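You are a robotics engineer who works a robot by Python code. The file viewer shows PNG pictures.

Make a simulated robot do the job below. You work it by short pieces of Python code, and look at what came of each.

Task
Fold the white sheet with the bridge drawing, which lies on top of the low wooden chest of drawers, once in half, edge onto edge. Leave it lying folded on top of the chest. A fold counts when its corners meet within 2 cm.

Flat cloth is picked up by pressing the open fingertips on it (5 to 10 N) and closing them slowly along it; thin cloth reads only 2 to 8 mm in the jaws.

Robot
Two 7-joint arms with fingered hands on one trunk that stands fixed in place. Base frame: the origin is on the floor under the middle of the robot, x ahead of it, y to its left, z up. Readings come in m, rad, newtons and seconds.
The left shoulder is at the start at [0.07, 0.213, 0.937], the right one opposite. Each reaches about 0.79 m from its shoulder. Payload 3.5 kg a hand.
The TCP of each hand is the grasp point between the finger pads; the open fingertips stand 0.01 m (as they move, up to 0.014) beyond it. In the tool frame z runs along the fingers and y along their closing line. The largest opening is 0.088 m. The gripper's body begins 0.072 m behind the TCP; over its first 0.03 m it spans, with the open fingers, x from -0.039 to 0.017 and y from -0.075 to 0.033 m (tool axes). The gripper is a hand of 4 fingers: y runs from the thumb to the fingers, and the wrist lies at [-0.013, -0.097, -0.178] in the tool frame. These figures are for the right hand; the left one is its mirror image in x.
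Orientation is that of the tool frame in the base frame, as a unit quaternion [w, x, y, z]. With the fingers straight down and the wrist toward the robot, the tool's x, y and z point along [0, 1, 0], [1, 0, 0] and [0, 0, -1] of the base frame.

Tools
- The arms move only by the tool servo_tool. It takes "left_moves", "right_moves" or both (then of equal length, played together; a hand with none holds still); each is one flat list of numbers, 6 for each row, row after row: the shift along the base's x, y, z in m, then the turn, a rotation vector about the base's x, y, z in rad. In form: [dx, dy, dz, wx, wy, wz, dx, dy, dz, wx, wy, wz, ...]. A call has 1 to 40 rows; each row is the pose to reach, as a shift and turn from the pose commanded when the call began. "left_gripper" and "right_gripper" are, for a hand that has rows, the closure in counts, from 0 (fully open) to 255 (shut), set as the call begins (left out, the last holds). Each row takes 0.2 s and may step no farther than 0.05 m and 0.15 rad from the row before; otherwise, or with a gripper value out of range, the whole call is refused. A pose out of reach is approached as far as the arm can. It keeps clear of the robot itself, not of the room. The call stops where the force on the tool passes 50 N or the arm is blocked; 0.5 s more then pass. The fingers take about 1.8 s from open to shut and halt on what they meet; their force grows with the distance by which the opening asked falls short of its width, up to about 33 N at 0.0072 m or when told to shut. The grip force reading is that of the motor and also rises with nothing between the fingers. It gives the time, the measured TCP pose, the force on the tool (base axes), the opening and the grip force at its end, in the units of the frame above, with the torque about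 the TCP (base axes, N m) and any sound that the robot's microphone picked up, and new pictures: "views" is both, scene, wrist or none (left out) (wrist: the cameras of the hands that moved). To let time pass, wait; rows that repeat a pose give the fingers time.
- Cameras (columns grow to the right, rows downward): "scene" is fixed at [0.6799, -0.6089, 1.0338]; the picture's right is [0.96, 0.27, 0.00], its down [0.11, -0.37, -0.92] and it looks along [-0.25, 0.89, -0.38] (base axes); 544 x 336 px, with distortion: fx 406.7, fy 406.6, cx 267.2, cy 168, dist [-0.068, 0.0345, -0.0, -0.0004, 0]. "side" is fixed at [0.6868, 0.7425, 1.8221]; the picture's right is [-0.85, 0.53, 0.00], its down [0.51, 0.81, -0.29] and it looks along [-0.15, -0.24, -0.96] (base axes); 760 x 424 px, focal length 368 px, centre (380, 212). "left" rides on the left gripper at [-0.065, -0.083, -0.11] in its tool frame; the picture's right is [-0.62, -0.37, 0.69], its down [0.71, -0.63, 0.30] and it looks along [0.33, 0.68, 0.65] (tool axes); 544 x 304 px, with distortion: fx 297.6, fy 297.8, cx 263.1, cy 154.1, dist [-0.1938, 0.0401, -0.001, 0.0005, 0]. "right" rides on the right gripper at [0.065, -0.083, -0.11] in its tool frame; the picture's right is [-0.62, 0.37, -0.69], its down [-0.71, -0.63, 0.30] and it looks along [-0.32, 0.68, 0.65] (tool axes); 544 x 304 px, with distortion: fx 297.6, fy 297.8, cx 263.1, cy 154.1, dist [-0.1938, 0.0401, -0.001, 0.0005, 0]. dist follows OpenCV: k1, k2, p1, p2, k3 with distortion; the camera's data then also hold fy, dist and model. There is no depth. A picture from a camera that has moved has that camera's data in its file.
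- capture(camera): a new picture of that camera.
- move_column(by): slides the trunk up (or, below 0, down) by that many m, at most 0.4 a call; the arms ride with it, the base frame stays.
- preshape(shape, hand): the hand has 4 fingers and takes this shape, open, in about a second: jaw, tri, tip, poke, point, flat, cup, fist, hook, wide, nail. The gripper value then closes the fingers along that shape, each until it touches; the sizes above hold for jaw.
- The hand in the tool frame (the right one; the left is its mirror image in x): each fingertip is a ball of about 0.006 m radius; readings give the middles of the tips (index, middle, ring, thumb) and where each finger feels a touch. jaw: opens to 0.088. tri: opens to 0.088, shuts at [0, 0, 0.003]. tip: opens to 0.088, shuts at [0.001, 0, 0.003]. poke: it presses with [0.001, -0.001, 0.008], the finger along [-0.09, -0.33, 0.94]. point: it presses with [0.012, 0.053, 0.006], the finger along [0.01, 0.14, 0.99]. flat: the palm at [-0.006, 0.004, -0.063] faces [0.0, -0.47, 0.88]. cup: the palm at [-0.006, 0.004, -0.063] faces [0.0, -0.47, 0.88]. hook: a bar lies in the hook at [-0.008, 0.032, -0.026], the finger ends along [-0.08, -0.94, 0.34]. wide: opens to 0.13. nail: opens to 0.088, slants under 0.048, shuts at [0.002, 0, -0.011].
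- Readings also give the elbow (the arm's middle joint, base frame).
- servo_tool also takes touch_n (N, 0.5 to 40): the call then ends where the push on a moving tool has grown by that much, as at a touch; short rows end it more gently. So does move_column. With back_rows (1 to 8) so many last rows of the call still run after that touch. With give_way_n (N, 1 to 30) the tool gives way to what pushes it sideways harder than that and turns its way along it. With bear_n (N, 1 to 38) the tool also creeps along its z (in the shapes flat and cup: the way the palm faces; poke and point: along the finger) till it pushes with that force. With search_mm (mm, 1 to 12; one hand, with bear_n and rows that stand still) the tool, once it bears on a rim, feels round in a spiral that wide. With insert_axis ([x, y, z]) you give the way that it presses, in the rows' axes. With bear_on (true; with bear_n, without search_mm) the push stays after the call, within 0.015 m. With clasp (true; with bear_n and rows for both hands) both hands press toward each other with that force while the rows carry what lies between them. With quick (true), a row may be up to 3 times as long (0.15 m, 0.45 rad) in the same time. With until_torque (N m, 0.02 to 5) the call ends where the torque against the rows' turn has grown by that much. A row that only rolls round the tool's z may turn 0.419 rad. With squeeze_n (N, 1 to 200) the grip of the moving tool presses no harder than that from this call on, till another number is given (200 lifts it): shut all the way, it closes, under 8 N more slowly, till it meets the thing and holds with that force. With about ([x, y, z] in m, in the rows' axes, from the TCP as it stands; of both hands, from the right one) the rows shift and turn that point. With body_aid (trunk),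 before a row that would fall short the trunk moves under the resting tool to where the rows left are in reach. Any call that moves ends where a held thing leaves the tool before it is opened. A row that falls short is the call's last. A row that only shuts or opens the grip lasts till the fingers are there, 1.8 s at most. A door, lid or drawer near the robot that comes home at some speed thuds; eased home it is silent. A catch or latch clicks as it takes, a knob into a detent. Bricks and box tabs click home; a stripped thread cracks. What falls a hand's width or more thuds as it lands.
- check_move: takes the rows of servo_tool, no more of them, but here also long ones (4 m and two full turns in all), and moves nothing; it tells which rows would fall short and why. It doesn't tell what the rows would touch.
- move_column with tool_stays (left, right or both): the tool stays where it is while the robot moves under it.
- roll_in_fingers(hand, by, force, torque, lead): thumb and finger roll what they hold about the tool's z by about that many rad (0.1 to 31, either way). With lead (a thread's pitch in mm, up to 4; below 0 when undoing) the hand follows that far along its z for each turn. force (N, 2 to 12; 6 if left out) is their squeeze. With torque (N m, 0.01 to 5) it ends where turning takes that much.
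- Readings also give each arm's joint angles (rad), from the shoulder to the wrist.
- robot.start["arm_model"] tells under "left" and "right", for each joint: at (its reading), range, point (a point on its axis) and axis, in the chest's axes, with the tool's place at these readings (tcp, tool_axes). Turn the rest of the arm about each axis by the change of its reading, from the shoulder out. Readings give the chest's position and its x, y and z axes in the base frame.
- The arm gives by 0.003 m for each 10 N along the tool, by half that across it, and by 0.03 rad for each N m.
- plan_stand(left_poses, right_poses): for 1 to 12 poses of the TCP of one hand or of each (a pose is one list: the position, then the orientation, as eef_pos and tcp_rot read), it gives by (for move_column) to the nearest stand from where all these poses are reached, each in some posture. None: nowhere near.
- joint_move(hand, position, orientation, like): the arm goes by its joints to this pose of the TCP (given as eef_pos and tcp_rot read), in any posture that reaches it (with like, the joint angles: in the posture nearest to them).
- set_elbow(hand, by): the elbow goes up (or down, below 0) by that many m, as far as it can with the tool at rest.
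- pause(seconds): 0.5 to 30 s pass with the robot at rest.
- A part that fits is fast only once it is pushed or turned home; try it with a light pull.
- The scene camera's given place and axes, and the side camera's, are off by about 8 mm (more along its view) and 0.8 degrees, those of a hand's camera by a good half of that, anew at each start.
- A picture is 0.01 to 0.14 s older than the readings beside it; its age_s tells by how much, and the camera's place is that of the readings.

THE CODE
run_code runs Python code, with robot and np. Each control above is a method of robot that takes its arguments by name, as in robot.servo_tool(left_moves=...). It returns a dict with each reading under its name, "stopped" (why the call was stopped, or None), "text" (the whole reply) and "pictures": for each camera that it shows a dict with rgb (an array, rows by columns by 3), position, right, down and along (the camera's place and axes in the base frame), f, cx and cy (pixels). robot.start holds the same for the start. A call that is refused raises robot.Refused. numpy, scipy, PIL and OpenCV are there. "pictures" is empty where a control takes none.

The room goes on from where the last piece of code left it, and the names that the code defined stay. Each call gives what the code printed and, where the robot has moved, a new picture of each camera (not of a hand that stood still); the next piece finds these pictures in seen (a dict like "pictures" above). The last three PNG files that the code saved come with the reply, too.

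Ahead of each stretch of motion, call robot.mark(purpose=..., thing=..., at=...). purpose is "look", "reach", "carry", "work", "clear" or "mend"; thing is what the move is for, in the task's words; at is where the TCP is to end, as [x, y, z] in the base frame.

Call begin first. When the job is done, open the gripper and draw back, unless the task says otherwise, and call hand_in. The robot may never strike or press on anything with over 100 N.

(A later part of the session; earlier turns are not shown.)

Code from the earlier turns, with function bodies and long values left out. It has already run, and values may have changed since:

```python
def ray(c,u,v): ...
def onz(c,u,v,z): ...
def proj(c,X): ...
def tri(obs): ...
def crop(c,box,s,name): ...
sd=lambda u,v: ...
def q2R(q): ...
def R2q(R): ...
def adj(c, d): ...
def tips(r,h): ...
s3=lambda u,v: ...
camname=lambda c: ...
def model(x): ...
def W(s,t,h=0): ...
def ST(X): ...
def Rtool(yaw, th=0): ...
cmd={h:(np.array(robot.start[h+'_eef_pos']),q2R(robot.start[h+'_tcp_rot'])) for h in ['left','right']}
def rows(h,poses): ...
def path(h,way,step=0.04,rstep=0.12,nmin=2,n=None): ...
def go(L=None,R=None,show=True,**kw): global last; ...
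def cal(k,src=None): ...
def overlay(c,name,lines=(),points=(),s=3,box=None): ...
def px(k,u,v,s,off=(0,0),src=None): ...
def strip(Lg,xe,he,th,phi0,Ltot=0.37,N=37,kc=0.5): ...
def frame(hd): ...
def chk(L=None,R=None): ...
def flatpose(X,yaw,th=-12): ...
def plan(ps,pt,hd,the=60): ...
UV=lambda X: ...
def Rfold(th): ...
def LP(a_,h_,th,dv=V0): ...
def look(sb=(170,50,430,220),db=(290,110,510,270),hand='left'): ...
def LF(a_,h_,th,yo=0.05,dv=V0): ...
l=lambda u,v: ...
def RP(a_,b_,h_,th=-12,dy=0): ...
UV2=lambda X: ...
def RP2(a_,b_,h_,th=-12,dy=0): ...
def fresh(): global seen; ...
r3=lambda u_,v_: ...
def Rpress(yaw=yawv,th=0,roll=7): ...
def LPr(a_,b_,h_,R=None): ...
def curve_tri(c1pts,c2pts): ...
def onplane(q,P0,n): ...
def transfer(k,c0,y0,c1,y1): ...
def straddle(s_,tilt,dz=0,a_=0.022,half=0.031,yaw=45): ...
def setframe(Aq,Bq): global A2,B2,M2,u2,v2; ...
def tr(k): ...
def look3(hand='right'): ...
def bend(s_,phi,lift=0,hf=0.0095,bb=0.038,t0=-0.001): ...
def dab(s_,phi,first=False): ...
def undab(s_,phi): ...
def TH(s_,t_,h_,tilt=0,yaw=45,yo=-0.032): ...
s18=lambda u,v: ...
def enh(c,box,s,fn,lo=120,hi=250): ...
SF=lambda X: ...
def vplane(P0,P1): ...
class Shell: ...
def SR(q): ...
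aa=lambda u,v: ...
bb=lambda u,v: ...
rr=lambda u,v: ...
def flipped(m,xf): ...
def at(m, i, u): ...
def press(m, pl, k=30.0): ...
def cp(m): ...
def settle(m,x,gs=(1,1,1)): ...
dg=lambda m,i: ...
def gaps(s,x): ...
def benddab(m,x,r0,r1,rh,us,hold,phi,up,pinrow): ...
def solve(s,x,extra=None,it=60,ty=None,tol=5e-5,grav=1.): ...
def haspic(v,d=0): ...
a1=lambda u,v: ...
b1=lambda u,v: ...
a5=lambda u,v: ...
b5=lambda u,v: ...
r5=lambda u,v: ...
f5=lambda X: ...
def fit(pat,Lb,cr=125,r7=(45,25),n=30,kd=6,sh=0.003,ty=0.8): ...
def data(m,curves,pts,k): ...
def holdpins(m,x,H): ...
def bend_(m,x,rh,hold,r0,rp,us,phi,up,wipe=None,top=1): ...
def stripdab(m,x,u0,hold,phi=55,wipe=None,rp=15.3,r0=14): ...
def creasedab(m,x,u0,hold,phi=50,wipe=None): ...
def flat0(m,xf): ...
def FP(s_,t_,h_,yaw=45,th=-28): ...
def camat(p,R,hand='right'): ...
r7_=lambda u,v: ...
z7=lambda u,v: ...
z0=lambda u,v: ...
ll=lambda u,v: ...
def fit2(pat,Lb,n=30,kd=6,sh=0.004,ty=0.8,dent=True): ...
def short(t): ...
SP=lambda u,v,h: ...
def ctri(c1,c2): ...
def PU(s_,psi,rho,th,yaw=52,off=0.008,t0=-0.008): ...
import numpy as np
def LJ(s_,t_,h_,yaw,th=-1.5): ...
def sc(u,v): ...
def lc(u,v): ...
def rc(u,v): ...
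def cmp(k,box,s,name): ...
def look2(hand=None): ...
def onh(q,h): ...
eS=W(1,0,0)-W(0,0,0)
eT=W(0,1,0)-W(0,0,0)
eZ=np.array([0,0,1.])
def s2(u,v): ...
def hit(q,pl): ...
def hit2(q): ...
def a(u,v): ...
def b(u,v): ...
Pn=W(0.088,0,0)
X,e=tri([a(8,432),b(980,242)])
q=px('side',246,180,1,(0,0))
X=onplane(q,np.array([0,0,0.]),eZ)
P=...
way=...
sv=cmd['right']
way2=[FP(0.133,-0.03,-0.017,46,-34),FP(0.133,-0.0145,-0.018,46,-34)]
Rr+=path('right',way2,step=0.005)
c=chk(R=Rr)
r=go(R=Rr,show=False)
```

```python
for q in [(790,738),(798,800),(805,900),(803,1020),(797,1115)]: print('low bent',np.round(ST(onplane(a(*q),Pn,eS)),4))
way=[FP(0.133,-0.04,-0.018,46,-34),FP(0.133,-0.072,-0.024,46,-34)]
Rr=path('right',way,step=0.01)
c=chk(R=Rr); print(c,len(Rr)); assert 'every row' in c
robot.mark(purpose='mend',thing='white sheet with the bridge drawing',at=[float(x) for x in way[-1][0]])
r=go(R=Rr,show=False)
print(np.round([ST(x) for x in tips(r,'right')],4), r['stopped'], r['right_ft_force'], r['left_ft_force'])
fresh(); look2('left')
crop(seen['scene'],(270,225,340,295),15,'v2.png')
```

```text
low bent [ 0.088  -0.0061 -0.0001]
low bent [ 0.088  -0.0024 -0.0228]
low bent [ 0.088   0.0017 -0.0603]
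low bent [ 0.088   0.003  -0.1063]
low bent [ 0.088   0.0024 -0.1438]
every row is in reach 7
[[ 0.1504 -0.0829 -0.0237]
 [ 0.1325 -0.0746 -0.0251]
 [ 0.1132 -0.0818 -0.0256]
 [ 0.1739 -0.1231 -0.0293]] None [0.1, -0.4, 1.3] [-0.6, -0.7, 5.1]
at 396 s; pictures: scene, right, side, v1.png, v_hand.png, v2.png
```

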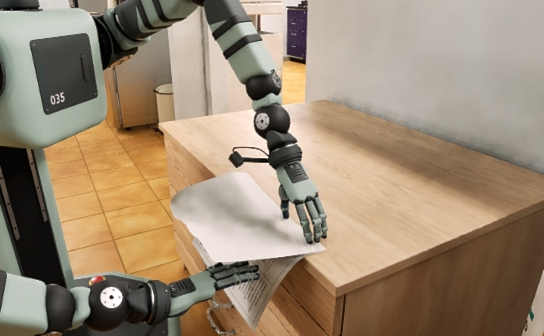

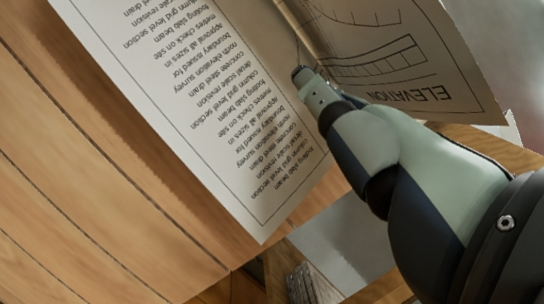

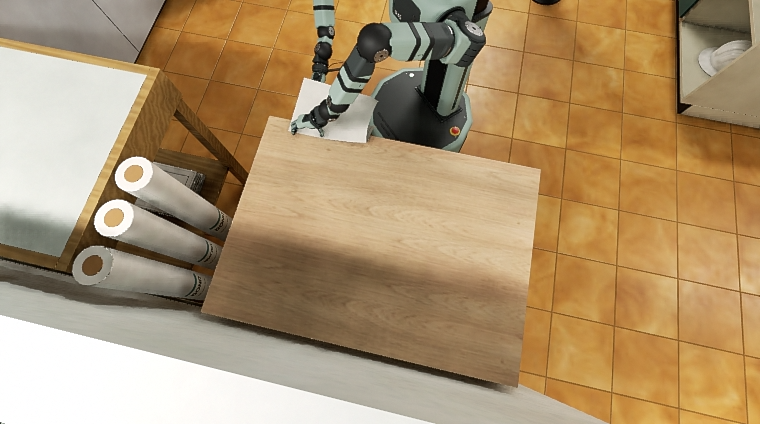

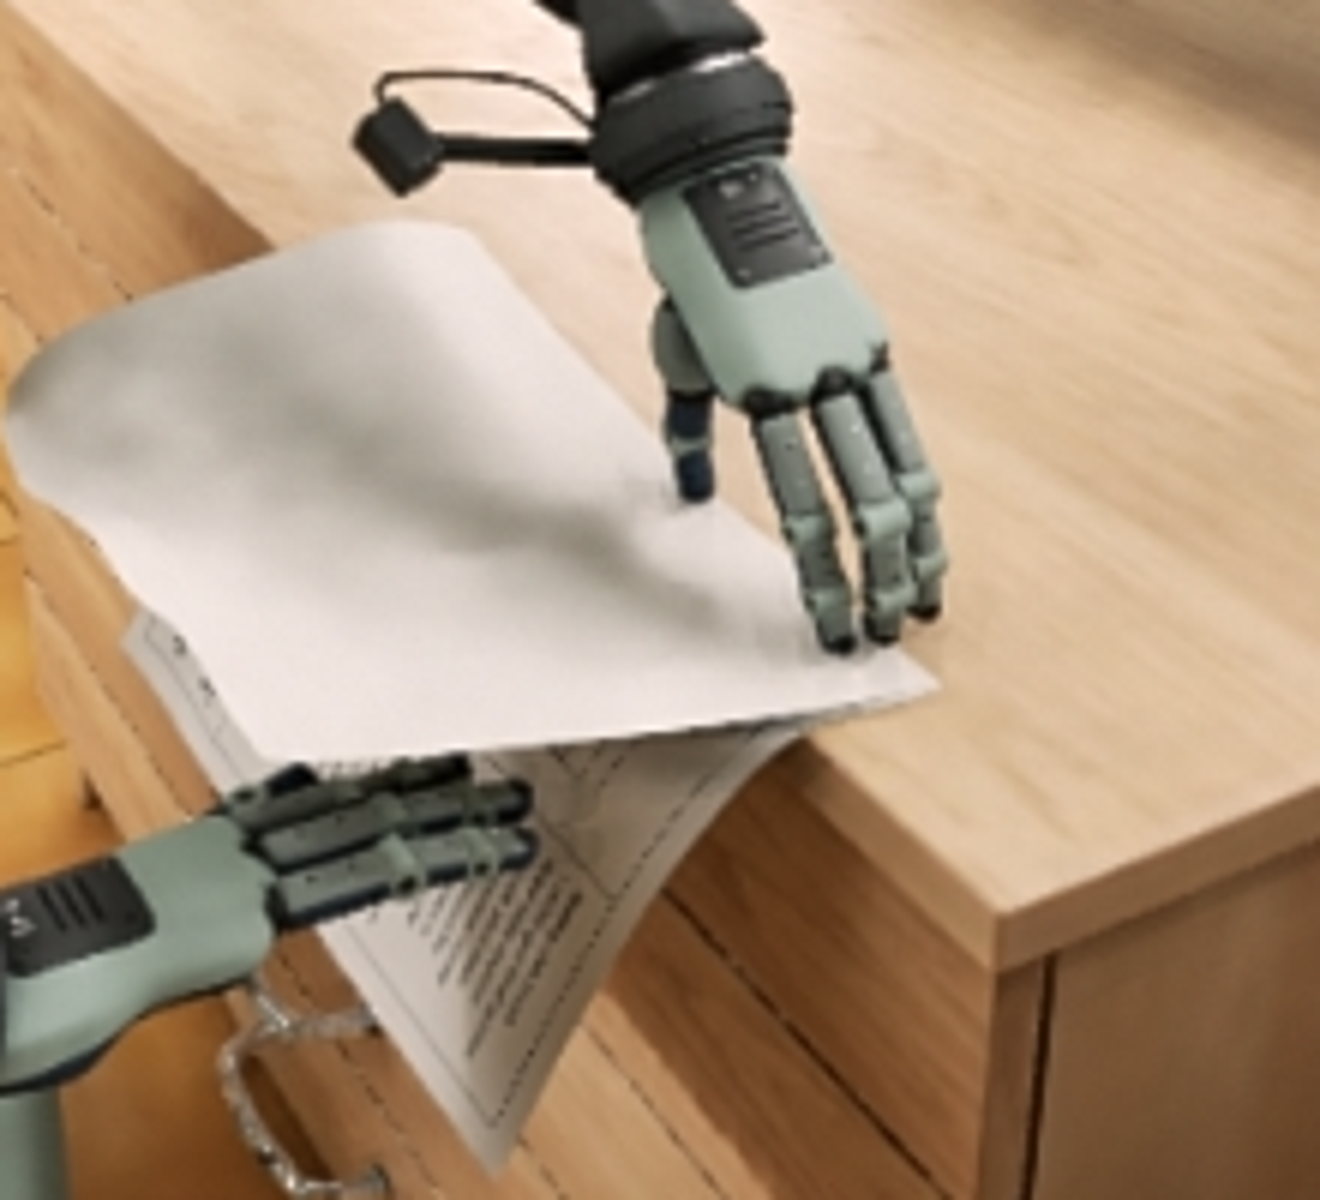

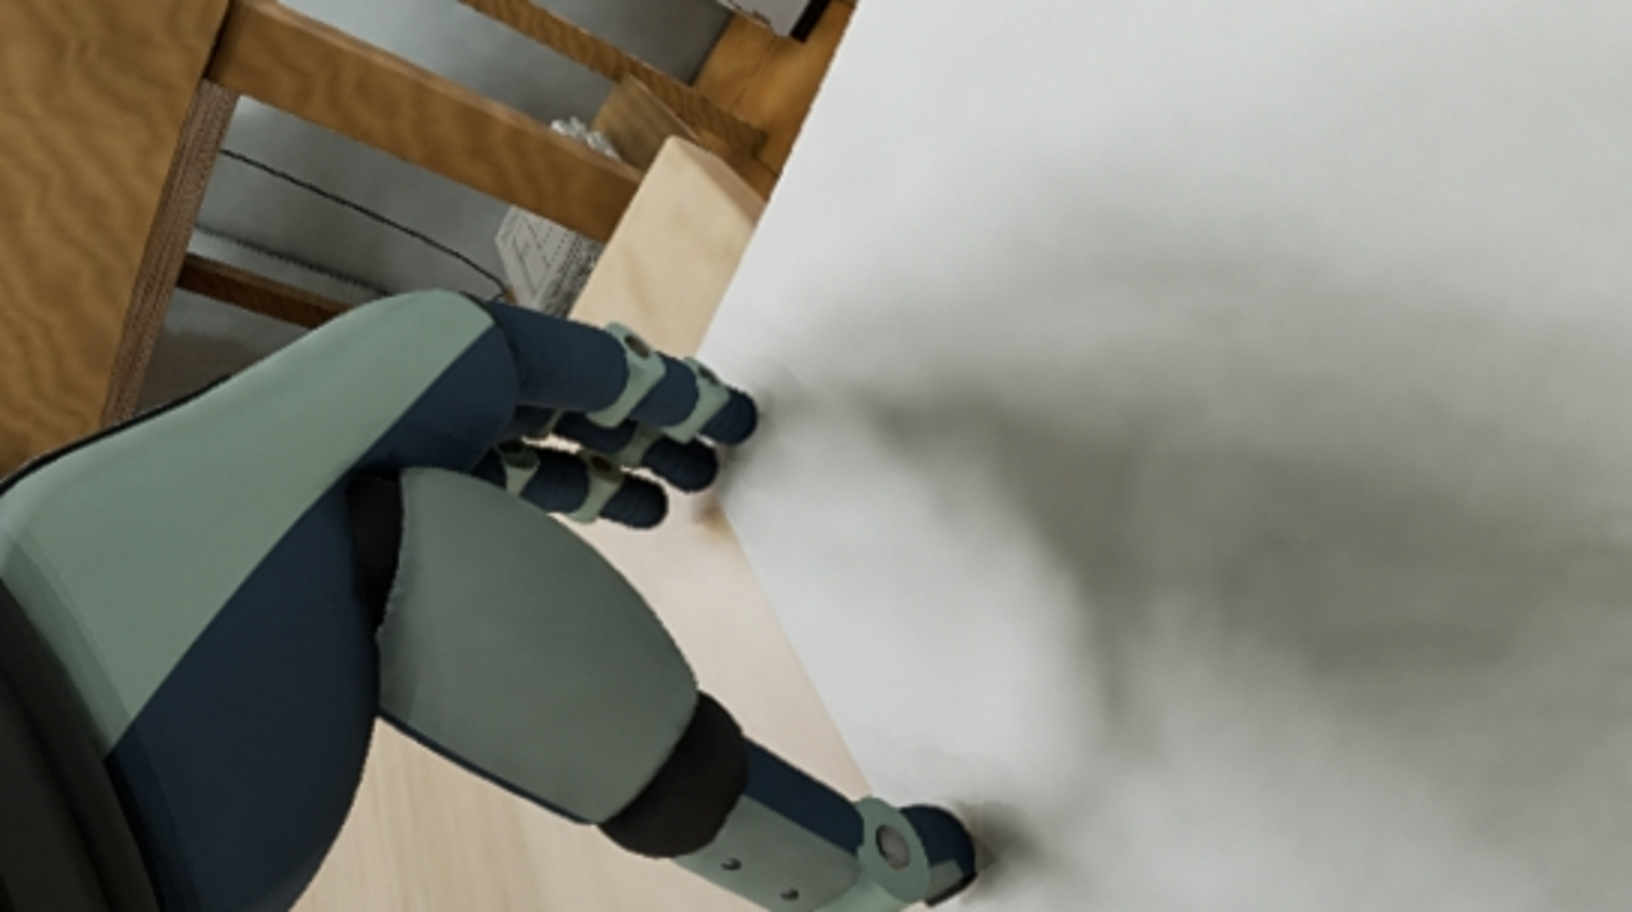

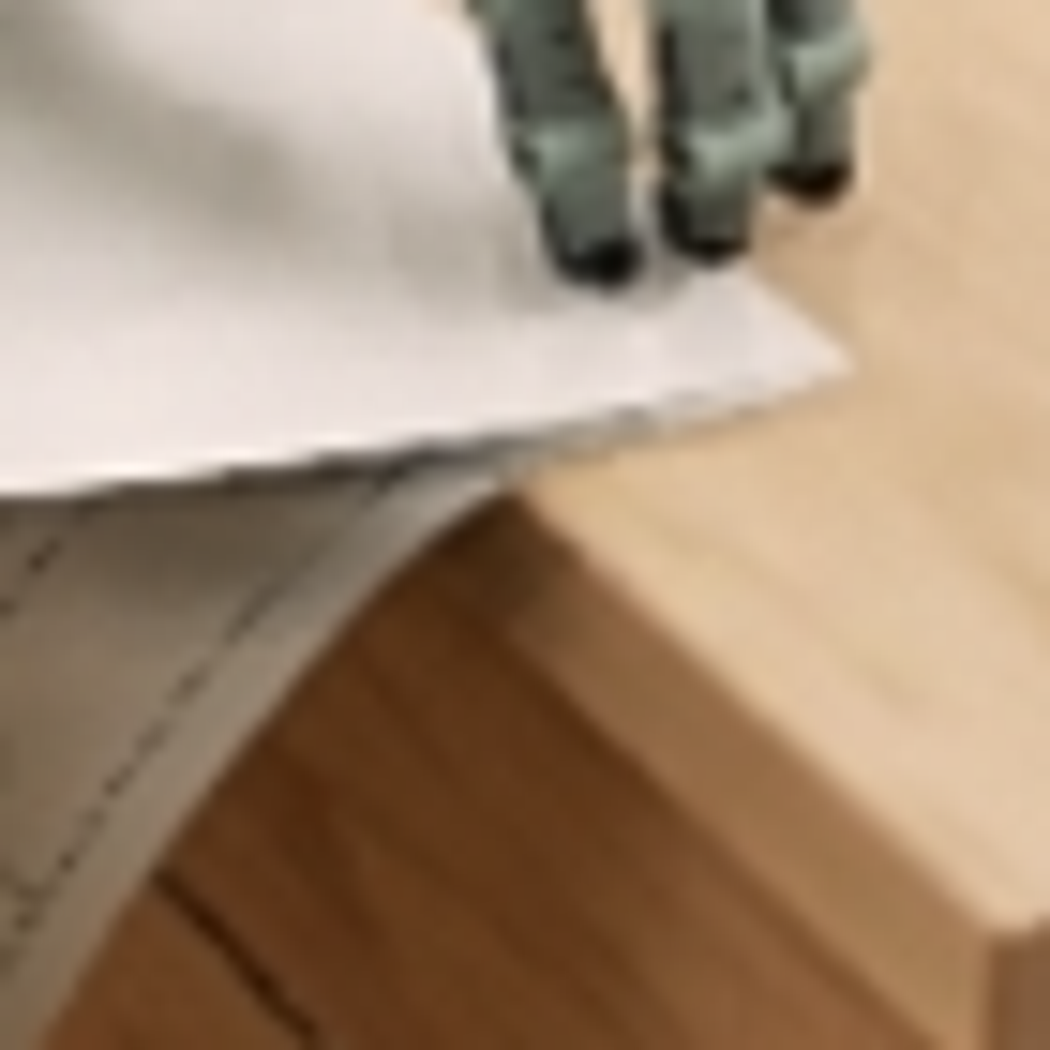

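```python
from scipy.optimize import minimize
dl=0.02625; Lb3=5.2e-4
def fold2d(rest,F=0.0,x0=None,stiff=None):
    # rest: dict row->deg (positive = closing). links 0..15; angle phi of each link
    r0=np.zeros(15)
    for k,v in rest.items(): r0[k-1]=np.radians(v)
    kk=np.ones(15)
    if stiff:
        for k,v in stiff.items(): kk[k-1]=v
    def geo(p):
        x=np.concatenate([[0],np.cumsum(dl*np.cos(p))]); z=np.concatenate([[0],np.cumsum(dl*np.sin(p))]); return x,z
    wv=np.ones(17); wv[0]=wv[-1]=0.5
    def E(p):
        x,z=geo(p)
        return (0.5*Lb3/dl*np.sum(kk*(np.diff(p)-r0)**2)+dl*np.sum(wv*z)-F*x[-1])*1e3
    cons=[{'type':'ineq','fun':lambda p:geo(p)[1][1:]*1e2}]
    p0=np.radians([0,0,0,0,0,0,10,45,160,185,195,195,195,190,180,180]) if x0 is None else x0
    s=minimize(E,p0,constraints=cons,method='SLSQP',options={'maxiter':500,'ftol':1e-12})
    x,z=geo(s.x)
    return x[-1]*1000,z.max()*1000,np.round(np.degrees(np.diff(s.x)))[4:14],z[-1]*1000
def show(n,rest,**k):
    o=fold2d(rest,**k); print('%-34s offset %6.1f  top %4.1f  tip h %4.1f'%(n,o[0],o[1],o[3]),o[2])
show('virgin 78',{8:78}); show('virgin 60',{8:60}); show('virgin 100',{8:100})
base={7:14,8:78,9:-25,10:-23,11:-15,14:-15}
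show('base',base)
for n,d in [('8:60',{8:60}),('8:95',{8:95}),('7:0',{7:0}),('6:-20',{6:-20}),('6:-35',{6:-35}),('10:0',{10:0}),('9:0',{9:0}),('9:0,7:0',{9:0,7:0}),('10:15,6:-15',{10:15,6:-15}),('10:0,9:0,7:0',{10:0,9:0,7:0})]:
    show(n,{**base,**d})
base2={7:14,8:78,10:-50,14:-15}
show('base2',base2)
for n,d in [('7:0',{7:0}),('6:-20',{6:-20}),('10:0',{10:0}),('10:15,6:-15',{10:15,6:-15})]:
    show(n,{**base2,**d})
```

```text
virgin 78                          offset    5.9  top 37.0  tip h -0.0 [  0.   8.  23. 113.  26.  16.   8.   3.  -1.  -2.]
virgin 60                          offset   10.0  top 45.9  tip h -0.0 [ 0. 11. 27. 98. 29. 19. 11.  5.  1. -1.]
virgin 100                         offset    2.7  top 25.5  tip h -0.0 [  0.   4.  19. 131.  21.  12.   5.   0.  -3.  -4.]
base                               offset  -18.3  top 39.6  tip h -0.0 [  5.  22.  51. 118.   3.  -4.  -4.   5.   1. -16.]
8:60                               offset  -29.6  top 49.1  tip h  0.0 [ 12.  30.  56. 100.   3.  -4.  -4.   5.   1. -16.]
8:95                               offset  -11.5  top 30.5  tip h -0.0 [  0.  16.  45. 132.   1.  -5.  -4.   6.   3. -13.]
7:0                                offset  -14.2  top 38.7  tip h -0.0 [  5.  23.  38. 122.   6.  -2.  -2.   6.   2. -16.]
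6:-20                              offset   -8.8  top 24.4  tip h -0.0 [  2.   1.  52. 124.   8.  -0.  -1.   7.   2. -15.]
6:-35                              offset   -6.0  top 22.2  tip h -0.0 [  6. -12.  52. 127.  11.   2.   0.   8.   3. -15.]
10:0                               offset  -11.3  top 31.3  tip h -0.0 [  0.  17.  46. 116.   2.  17.  -5.   4.   0. -16.]
9:0                                offset   -9.5  top 32.2  tip h -0.0 [  0.  15.  44. 115.  26.  -6.  -5.   5.   1. -15.]
9:0,7:0                            offset   -4.9  top 32.6  tip h -0.0 [  0.  16.  32. 119.  29.  -3.  -3.   5.   1. -16.]
10:15,6:-15                        offset   -0.0  top 33.3  tip h -0.0 [  0.  -0.  44. 118.   3.  33.  -4.   5.   1. -17.]
10:0,9:0,7:0                       offset    1.1  top 32.9  tip h -0.0 [  0.  12.  27. 116.  27.  17.  -5.   4.   0. -17.]
base2                              offset  -11.3  top 32.9  tip h -0.0 [  1.  18.  47. 117.  27. -31.  11.   5.   1. -16.]
7:0                                offset   -6.9  top 32.5  tip h -0.0 [  1.  19.  35. 121.  31. -29.  13.   6.   2. -16.]
6:-20                              offset   -4.2  top 24.0  tip h -0.0 [  1.  -1.  48. 122.  32. -28.  13.   7.   2. -15.]
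10:0                               offset   -1.1  top 33.4  tip h -0.0 [ -0.   9.  38. 111.  22.  13.   6.   1.  -1. -18.]
10:15,6:-15                        offset    8.0  top 36.5  tip h -0.0 [  1.  -3.  35. 110.  23.  29.   6.   1.  -2. -18.]
at 396 s; pictures: none, as the robot has not moved
```

```python
P0,R0=cmd['left']
Lr=path('left',[(P0-eT*0.0165,R0)],step=0.004)
c=chk(L=Lr); print(c,len(Lr)); assert 'every row' in c
robot.mark(purpose='mend',thing='white sheet with the bridge drawing',at=[float(x) for x in Lr[-1][0]])
r=go(L=Lr,bear_n=4,insert_axis=[0,0,-1],bear_on=True,show=False)
print(np.round([ST(x) for x in tips(r,'left')],4), r['stopped'], r['left_ft_force'])
fresh(); look2('left')
for q in [(720,505),(790,630),(872,780),(945,908)]: print('L',q,np.round(onh(l(*q),0.002),4))
SB2=(215,225,335,336); crop(seen['scene'],SB2,10,'v2.png')
hang0=seen['scene']['rgb'].copy(); hang0r=seen['right']['rgb'].copy()
```

```text
every row is in reach 5
[[0.1162 0.0124 0.0074]
 [0.1158 0.0259 0.0081]
 [0.113  0.0394 0.0128]
 [0.2126 0.0225 0.0092]] None [-0.1, 1.8, 4.2]
L (720, 505) [0.1232 0.0298 0.002 ]
L (790, 630) [0.161  0.0294 0.002 ]
L (872, 780) [0.1949 0.0296 0.002 ]
L (945, 908) [0.2187 0.0295 0.002 ]
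at 399 s; pictures: scene, left, side, v1.png, v_hand.png, v2.png
```

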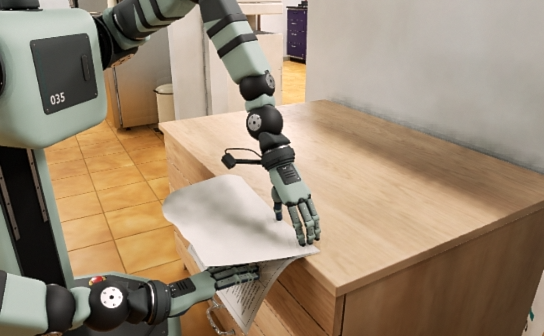

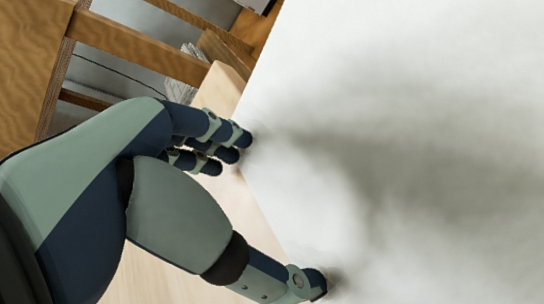

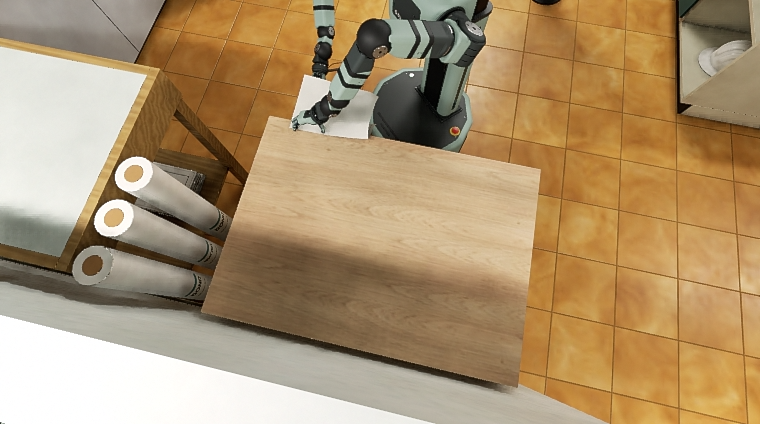

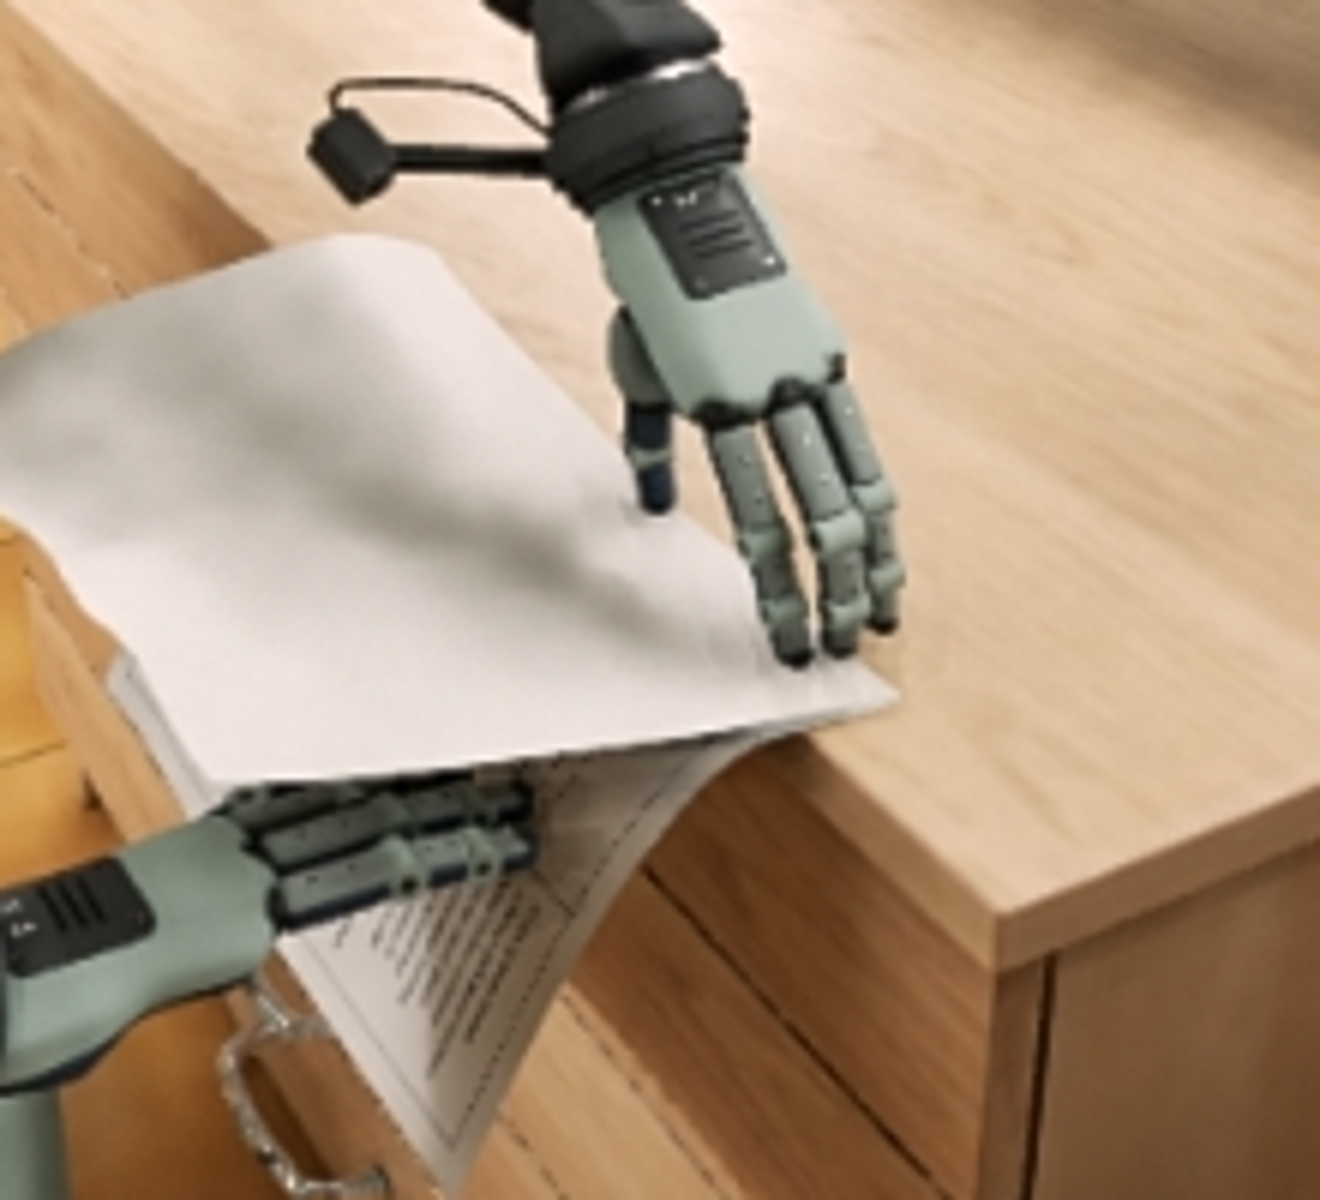

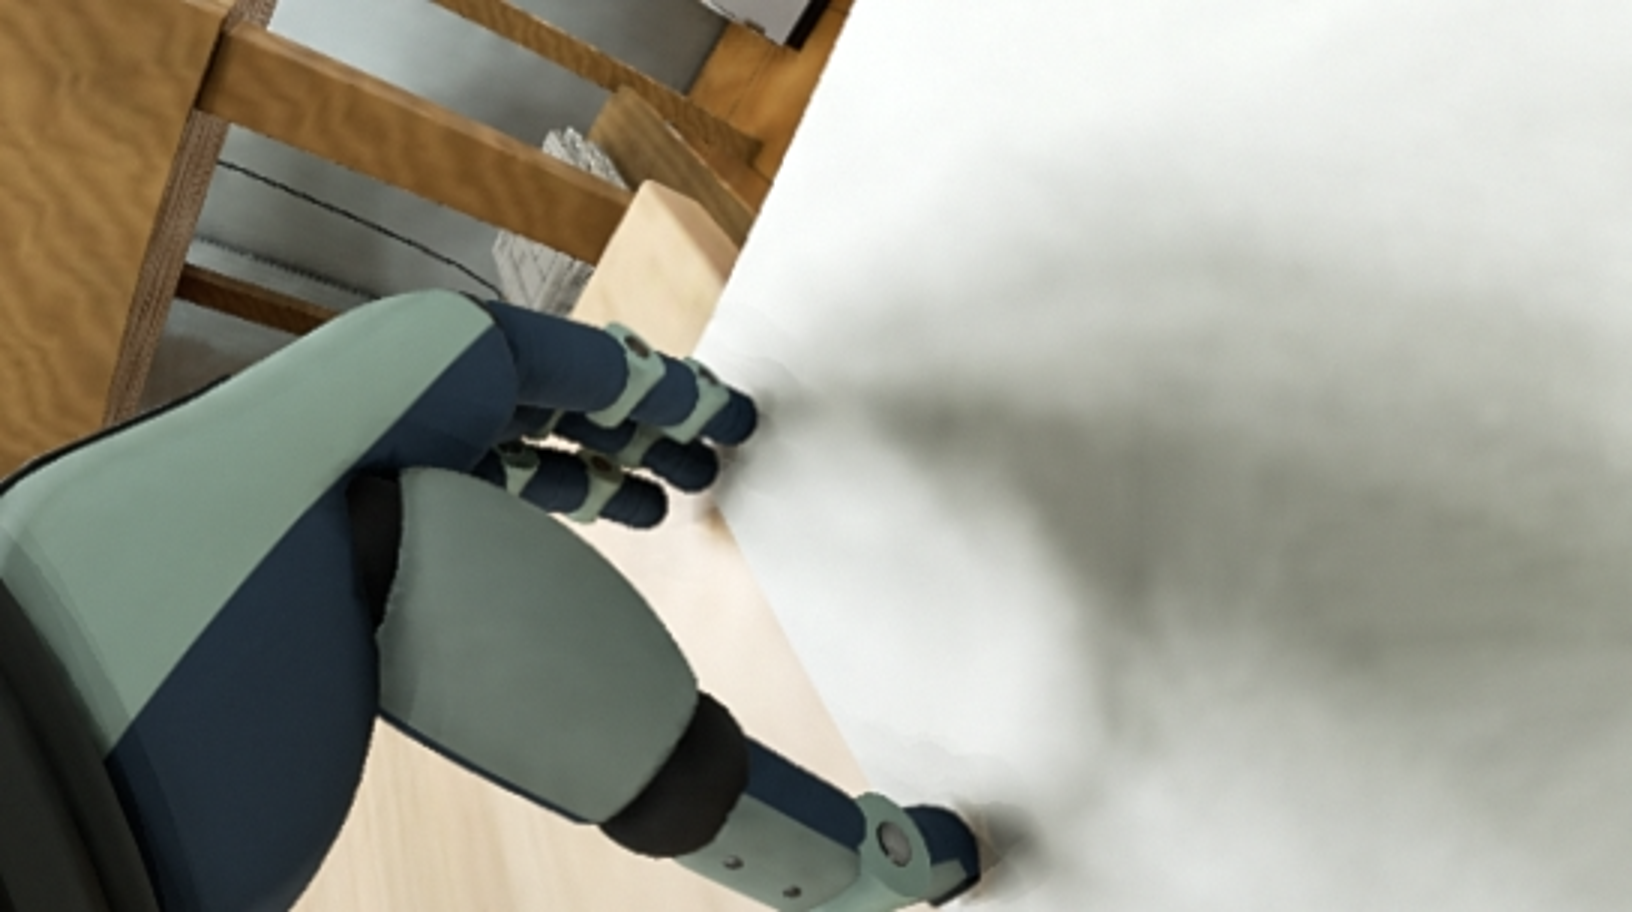

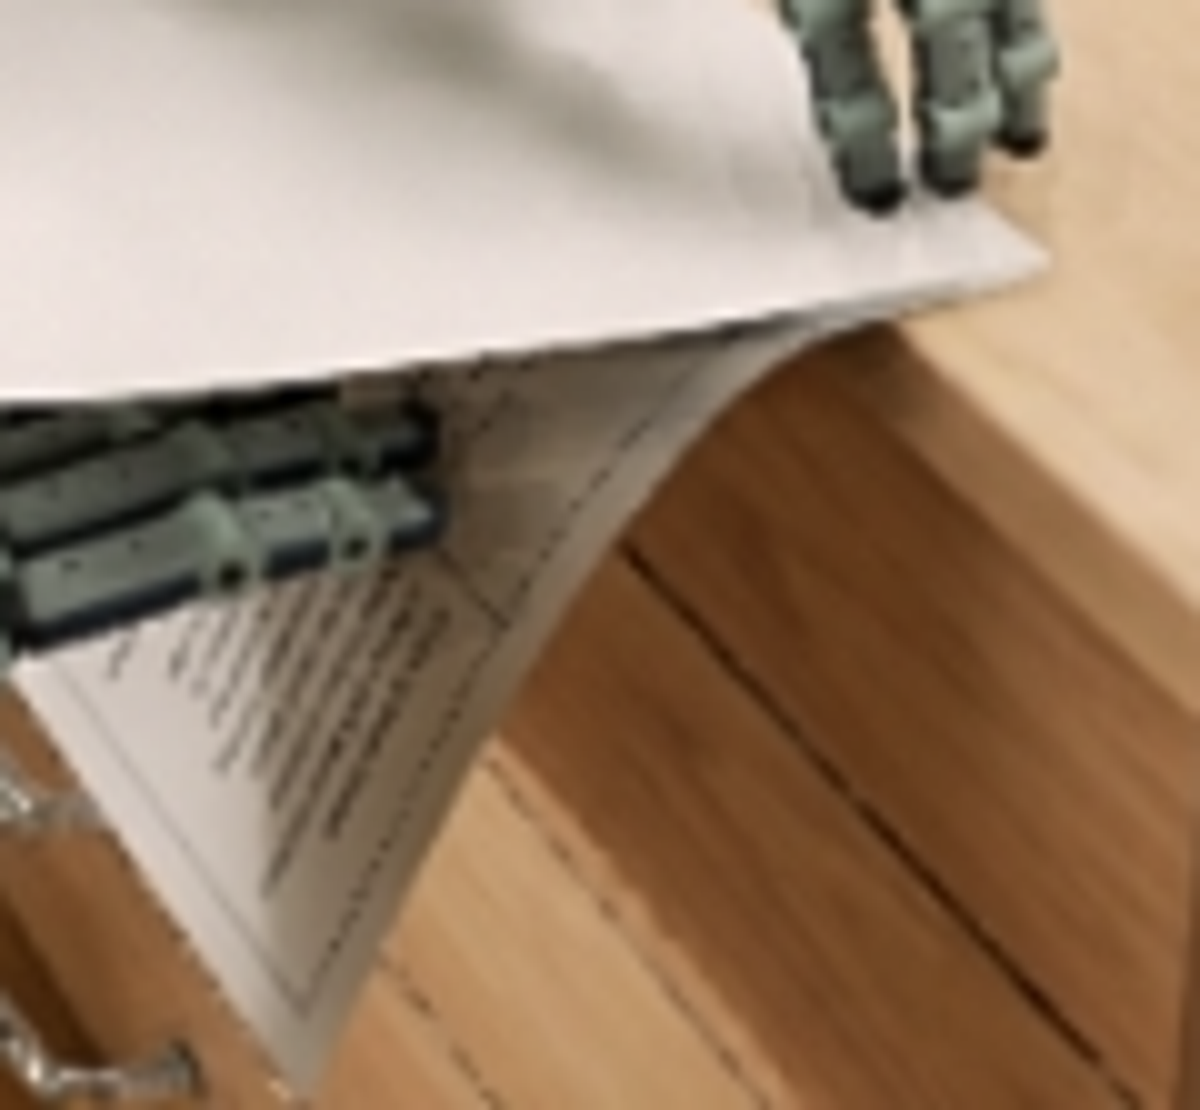

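```python
way=[FP(0.133,-0.05,-0.019,46,-34),FP(0.133,-0.034,-0.0185,46,-34),FP(0.133,-0.0195,-0.0205,46,-34)]
Rr=path('right',way,step=0.005)
c=chk(R=Rr); print(c,len(Rr)); assert 'every row' in c
robot.mark(purpose='mend',thing='white sheet with the bridge drawing',at=[float(x) for x in way[-1][0]])
r=go(R=Rr,show=False)
print(np.round([ST(x) for x in tips(r,'right')],4), r['stopped'], r['right_ft_force'], r['left_ft_force'])
fresh(); look2('left')
crop(seen['scene'],(270,225,340,295),15,'v2.png')
```

```text
every row is in reach 13
[[ 0.1492 -0.0299 -0.0199]
 [ 0.1313 -0.0216 -0.0213]
 [ 0.112  -0.0289 -0.0218]
 [ 0.1727 -0.0701 -0.0255]] None [0.0, -0.5, 0.3] [0.3, 0.3, 4.2]
at 405 s; pictures: scene, right, side, v1.png, v_hand.png, v2.png
```

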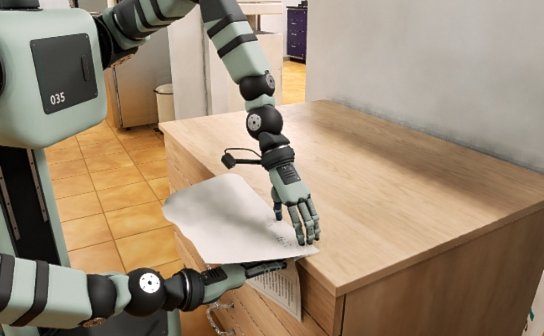

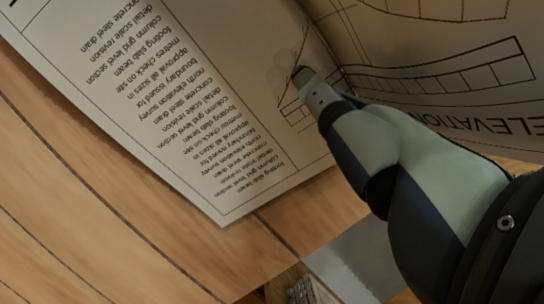

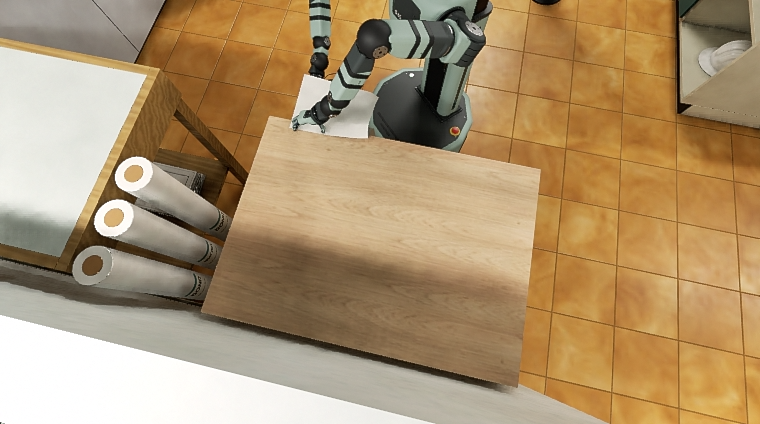

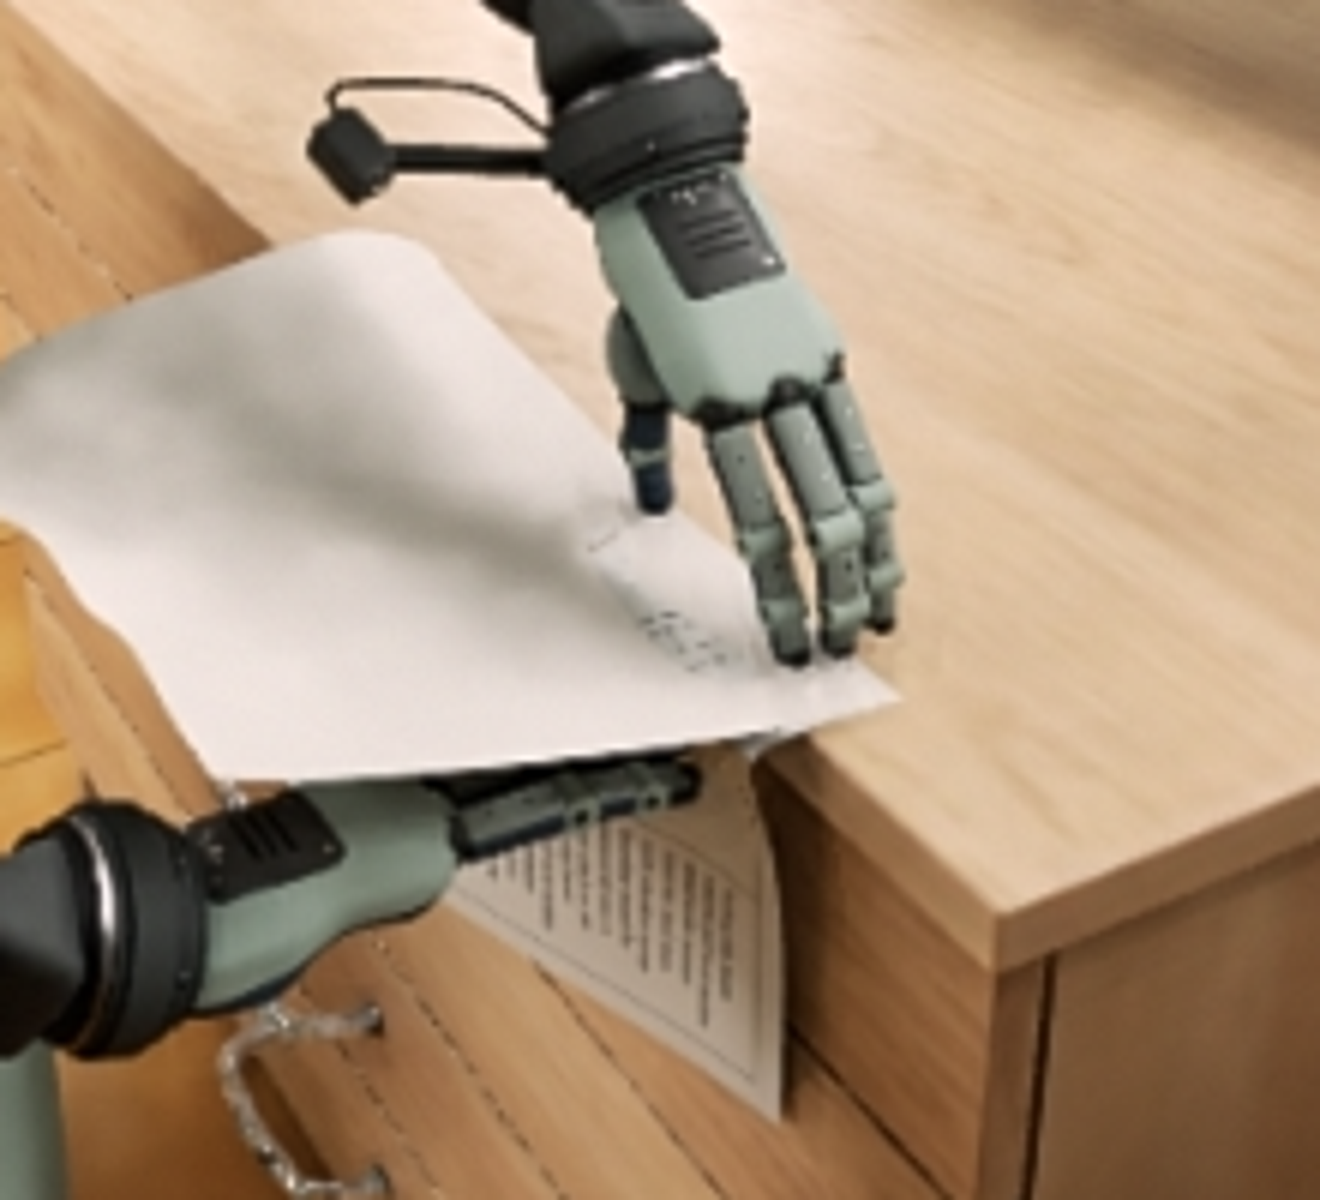

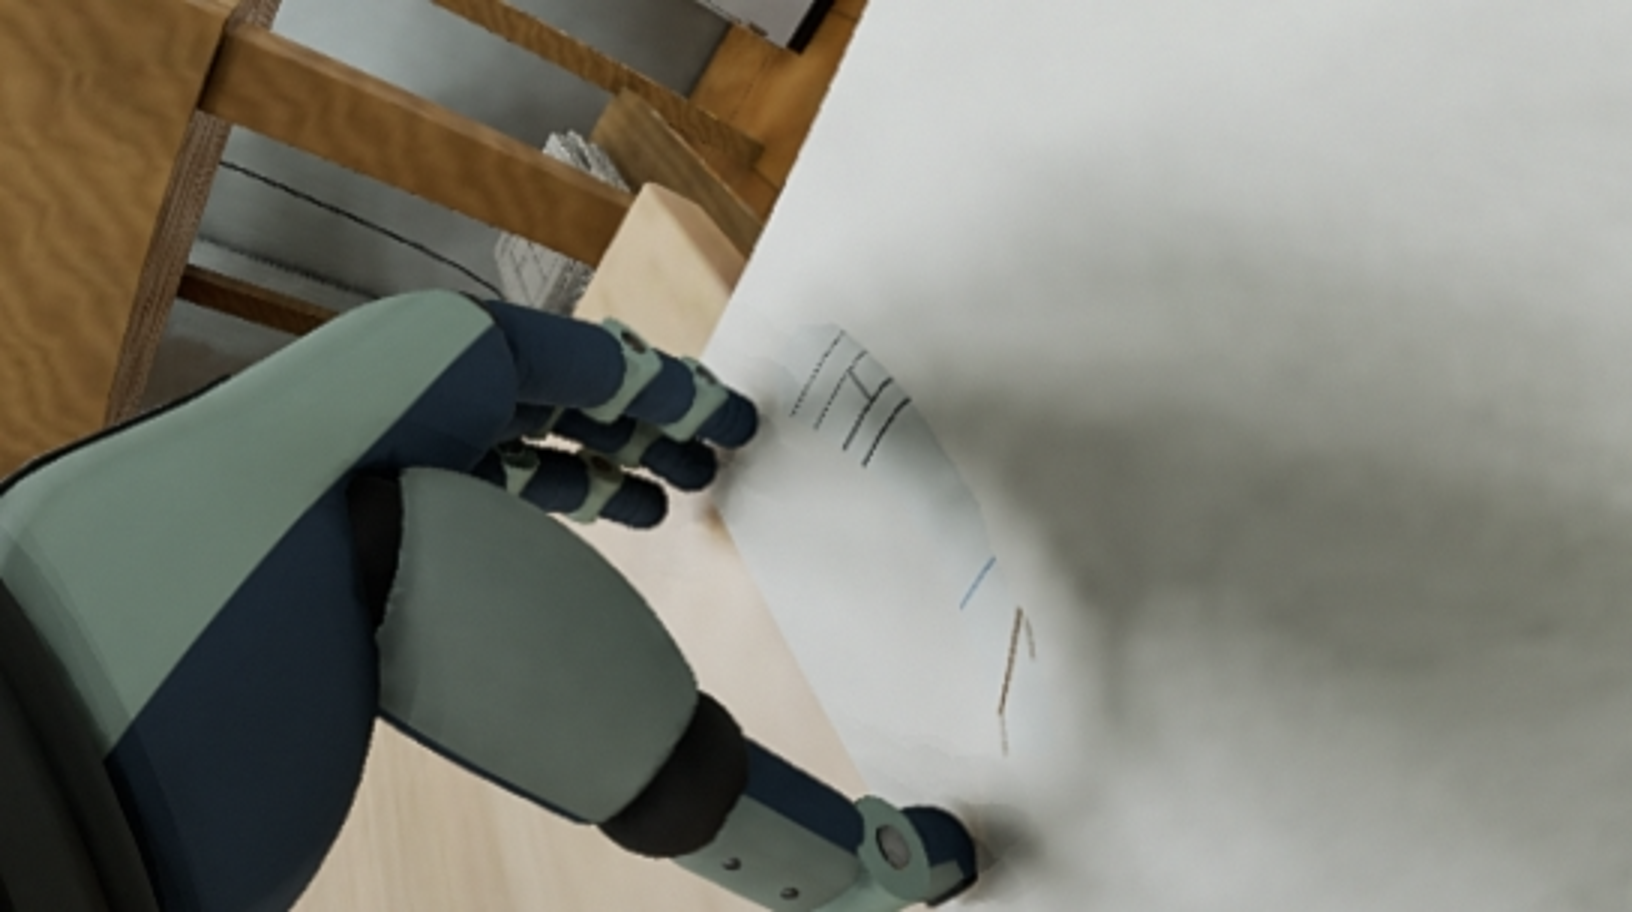

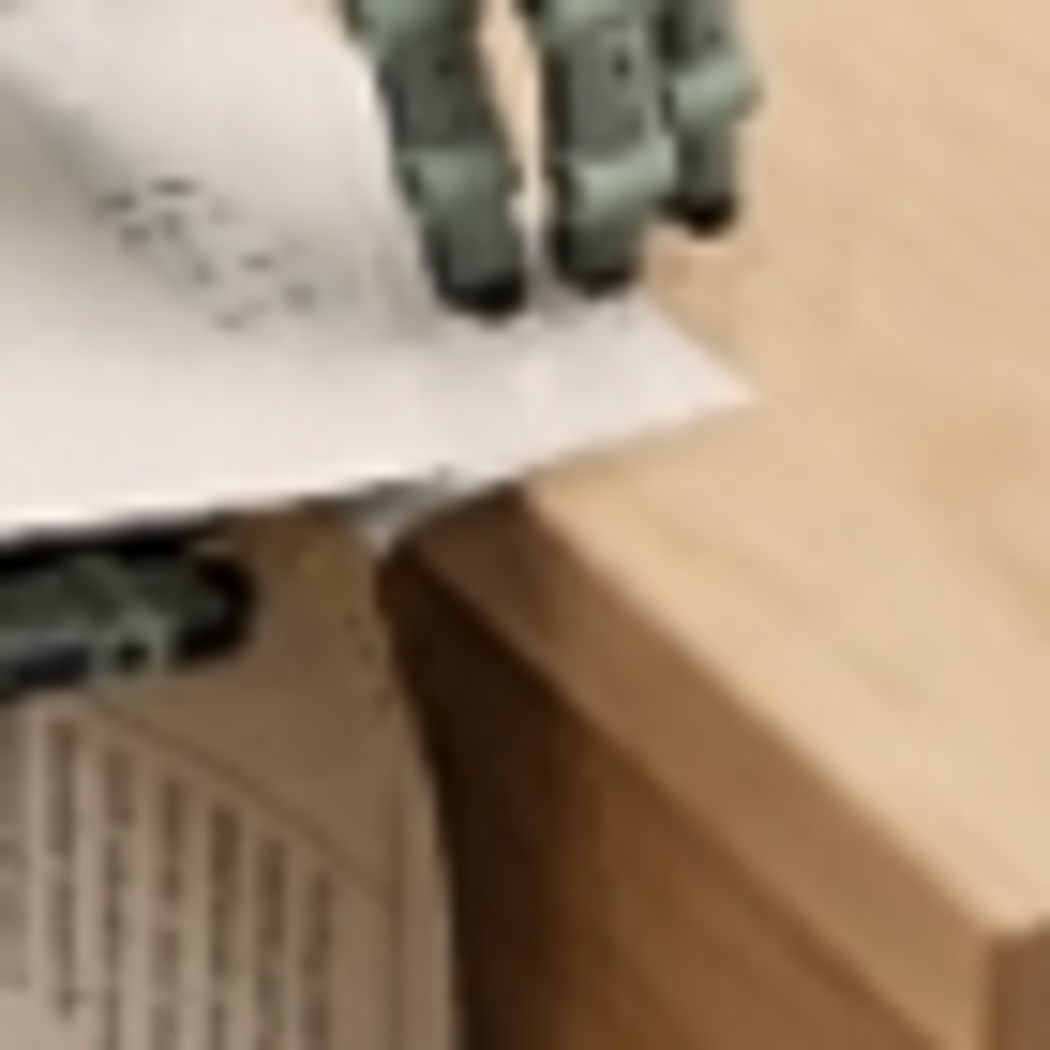

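```python
def s3(u,v): return px('scene',u,v,15,(270,225))
Pn=W(0.089,0,0)
P=np.array([ST(onplane(s3(*q),Pn,eS)) for q in [(755,402),(640,440),(520,482),(440,515),(385,555),(380,600),(400,680),(425,760),(448,880),(460,1040)]])
d=np.diff(P,axis=0); L_=np.concatenate([[0],np.cumsum(np.linalg.norm(d,axis=1))])
for i in range(len(P)): print(np.round(P[i]*1000,1),'row %.2f'%(8-L_[i]/dl),'slope %.0f'%(np.degrees(np.arctan2(-d[i-1,2],-d[i-1,1])) if i else 0))
```

```text
[89.  33.5 -1.5] row 8.00 slope 0
[89.  17.2 -1.2] row 7.38 slope -1
[89.   0.7 -1.2] row 6.75 slope -0
[ 89.  -10.2  -1.9] row 6.34 slope 4
[ 89.  -17.4  -4.8] row 6.04 slope 21
[ 89.  -17.9 -10.7] row 5.81 slope 85
[ 89.  -14.8 -23. ] row 5.33 slope 104
[ 89.  -11.  -35.7] row 4.82 slope 107
[ 89.   -7.1 -54.5] row 4.09 slope 102
[ 89.   -4.4 -79.3] row 3.14 slope 96
at 405 s; pictures: none, as the robot has not moved
```

```python
way=[FP(0.133,-0.0130,-0.0200,46,-34)]
Rr=path('right',way,step=0.002)
r=go(R=Rr,show=False)
print(np.round([ST(x) for x in tips(r,'right')],4), r['stopped'], r['right_ft_force'], r['left_ft_force'])
fresh()
crop(seen['scene'],(270,225,340,295),15,'v2.png')
crop(seen['left'],(0,0,544,304),3,'v_hand.png')
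```

```text
[[ 0.15   -0.0224 -0.0181]
 [ 0.1311 -0.0145 -0.0195]
 [ 0.1128 -0.0213 -0.02  ]
 [ 0.1735 -0.0626 -0.0237]] None [-0.9, -0.1, -0.3] [0.4, -0.6, 3.7]
at 409 s; pictures: scene, right, side, v2.png, v_hand.png
```

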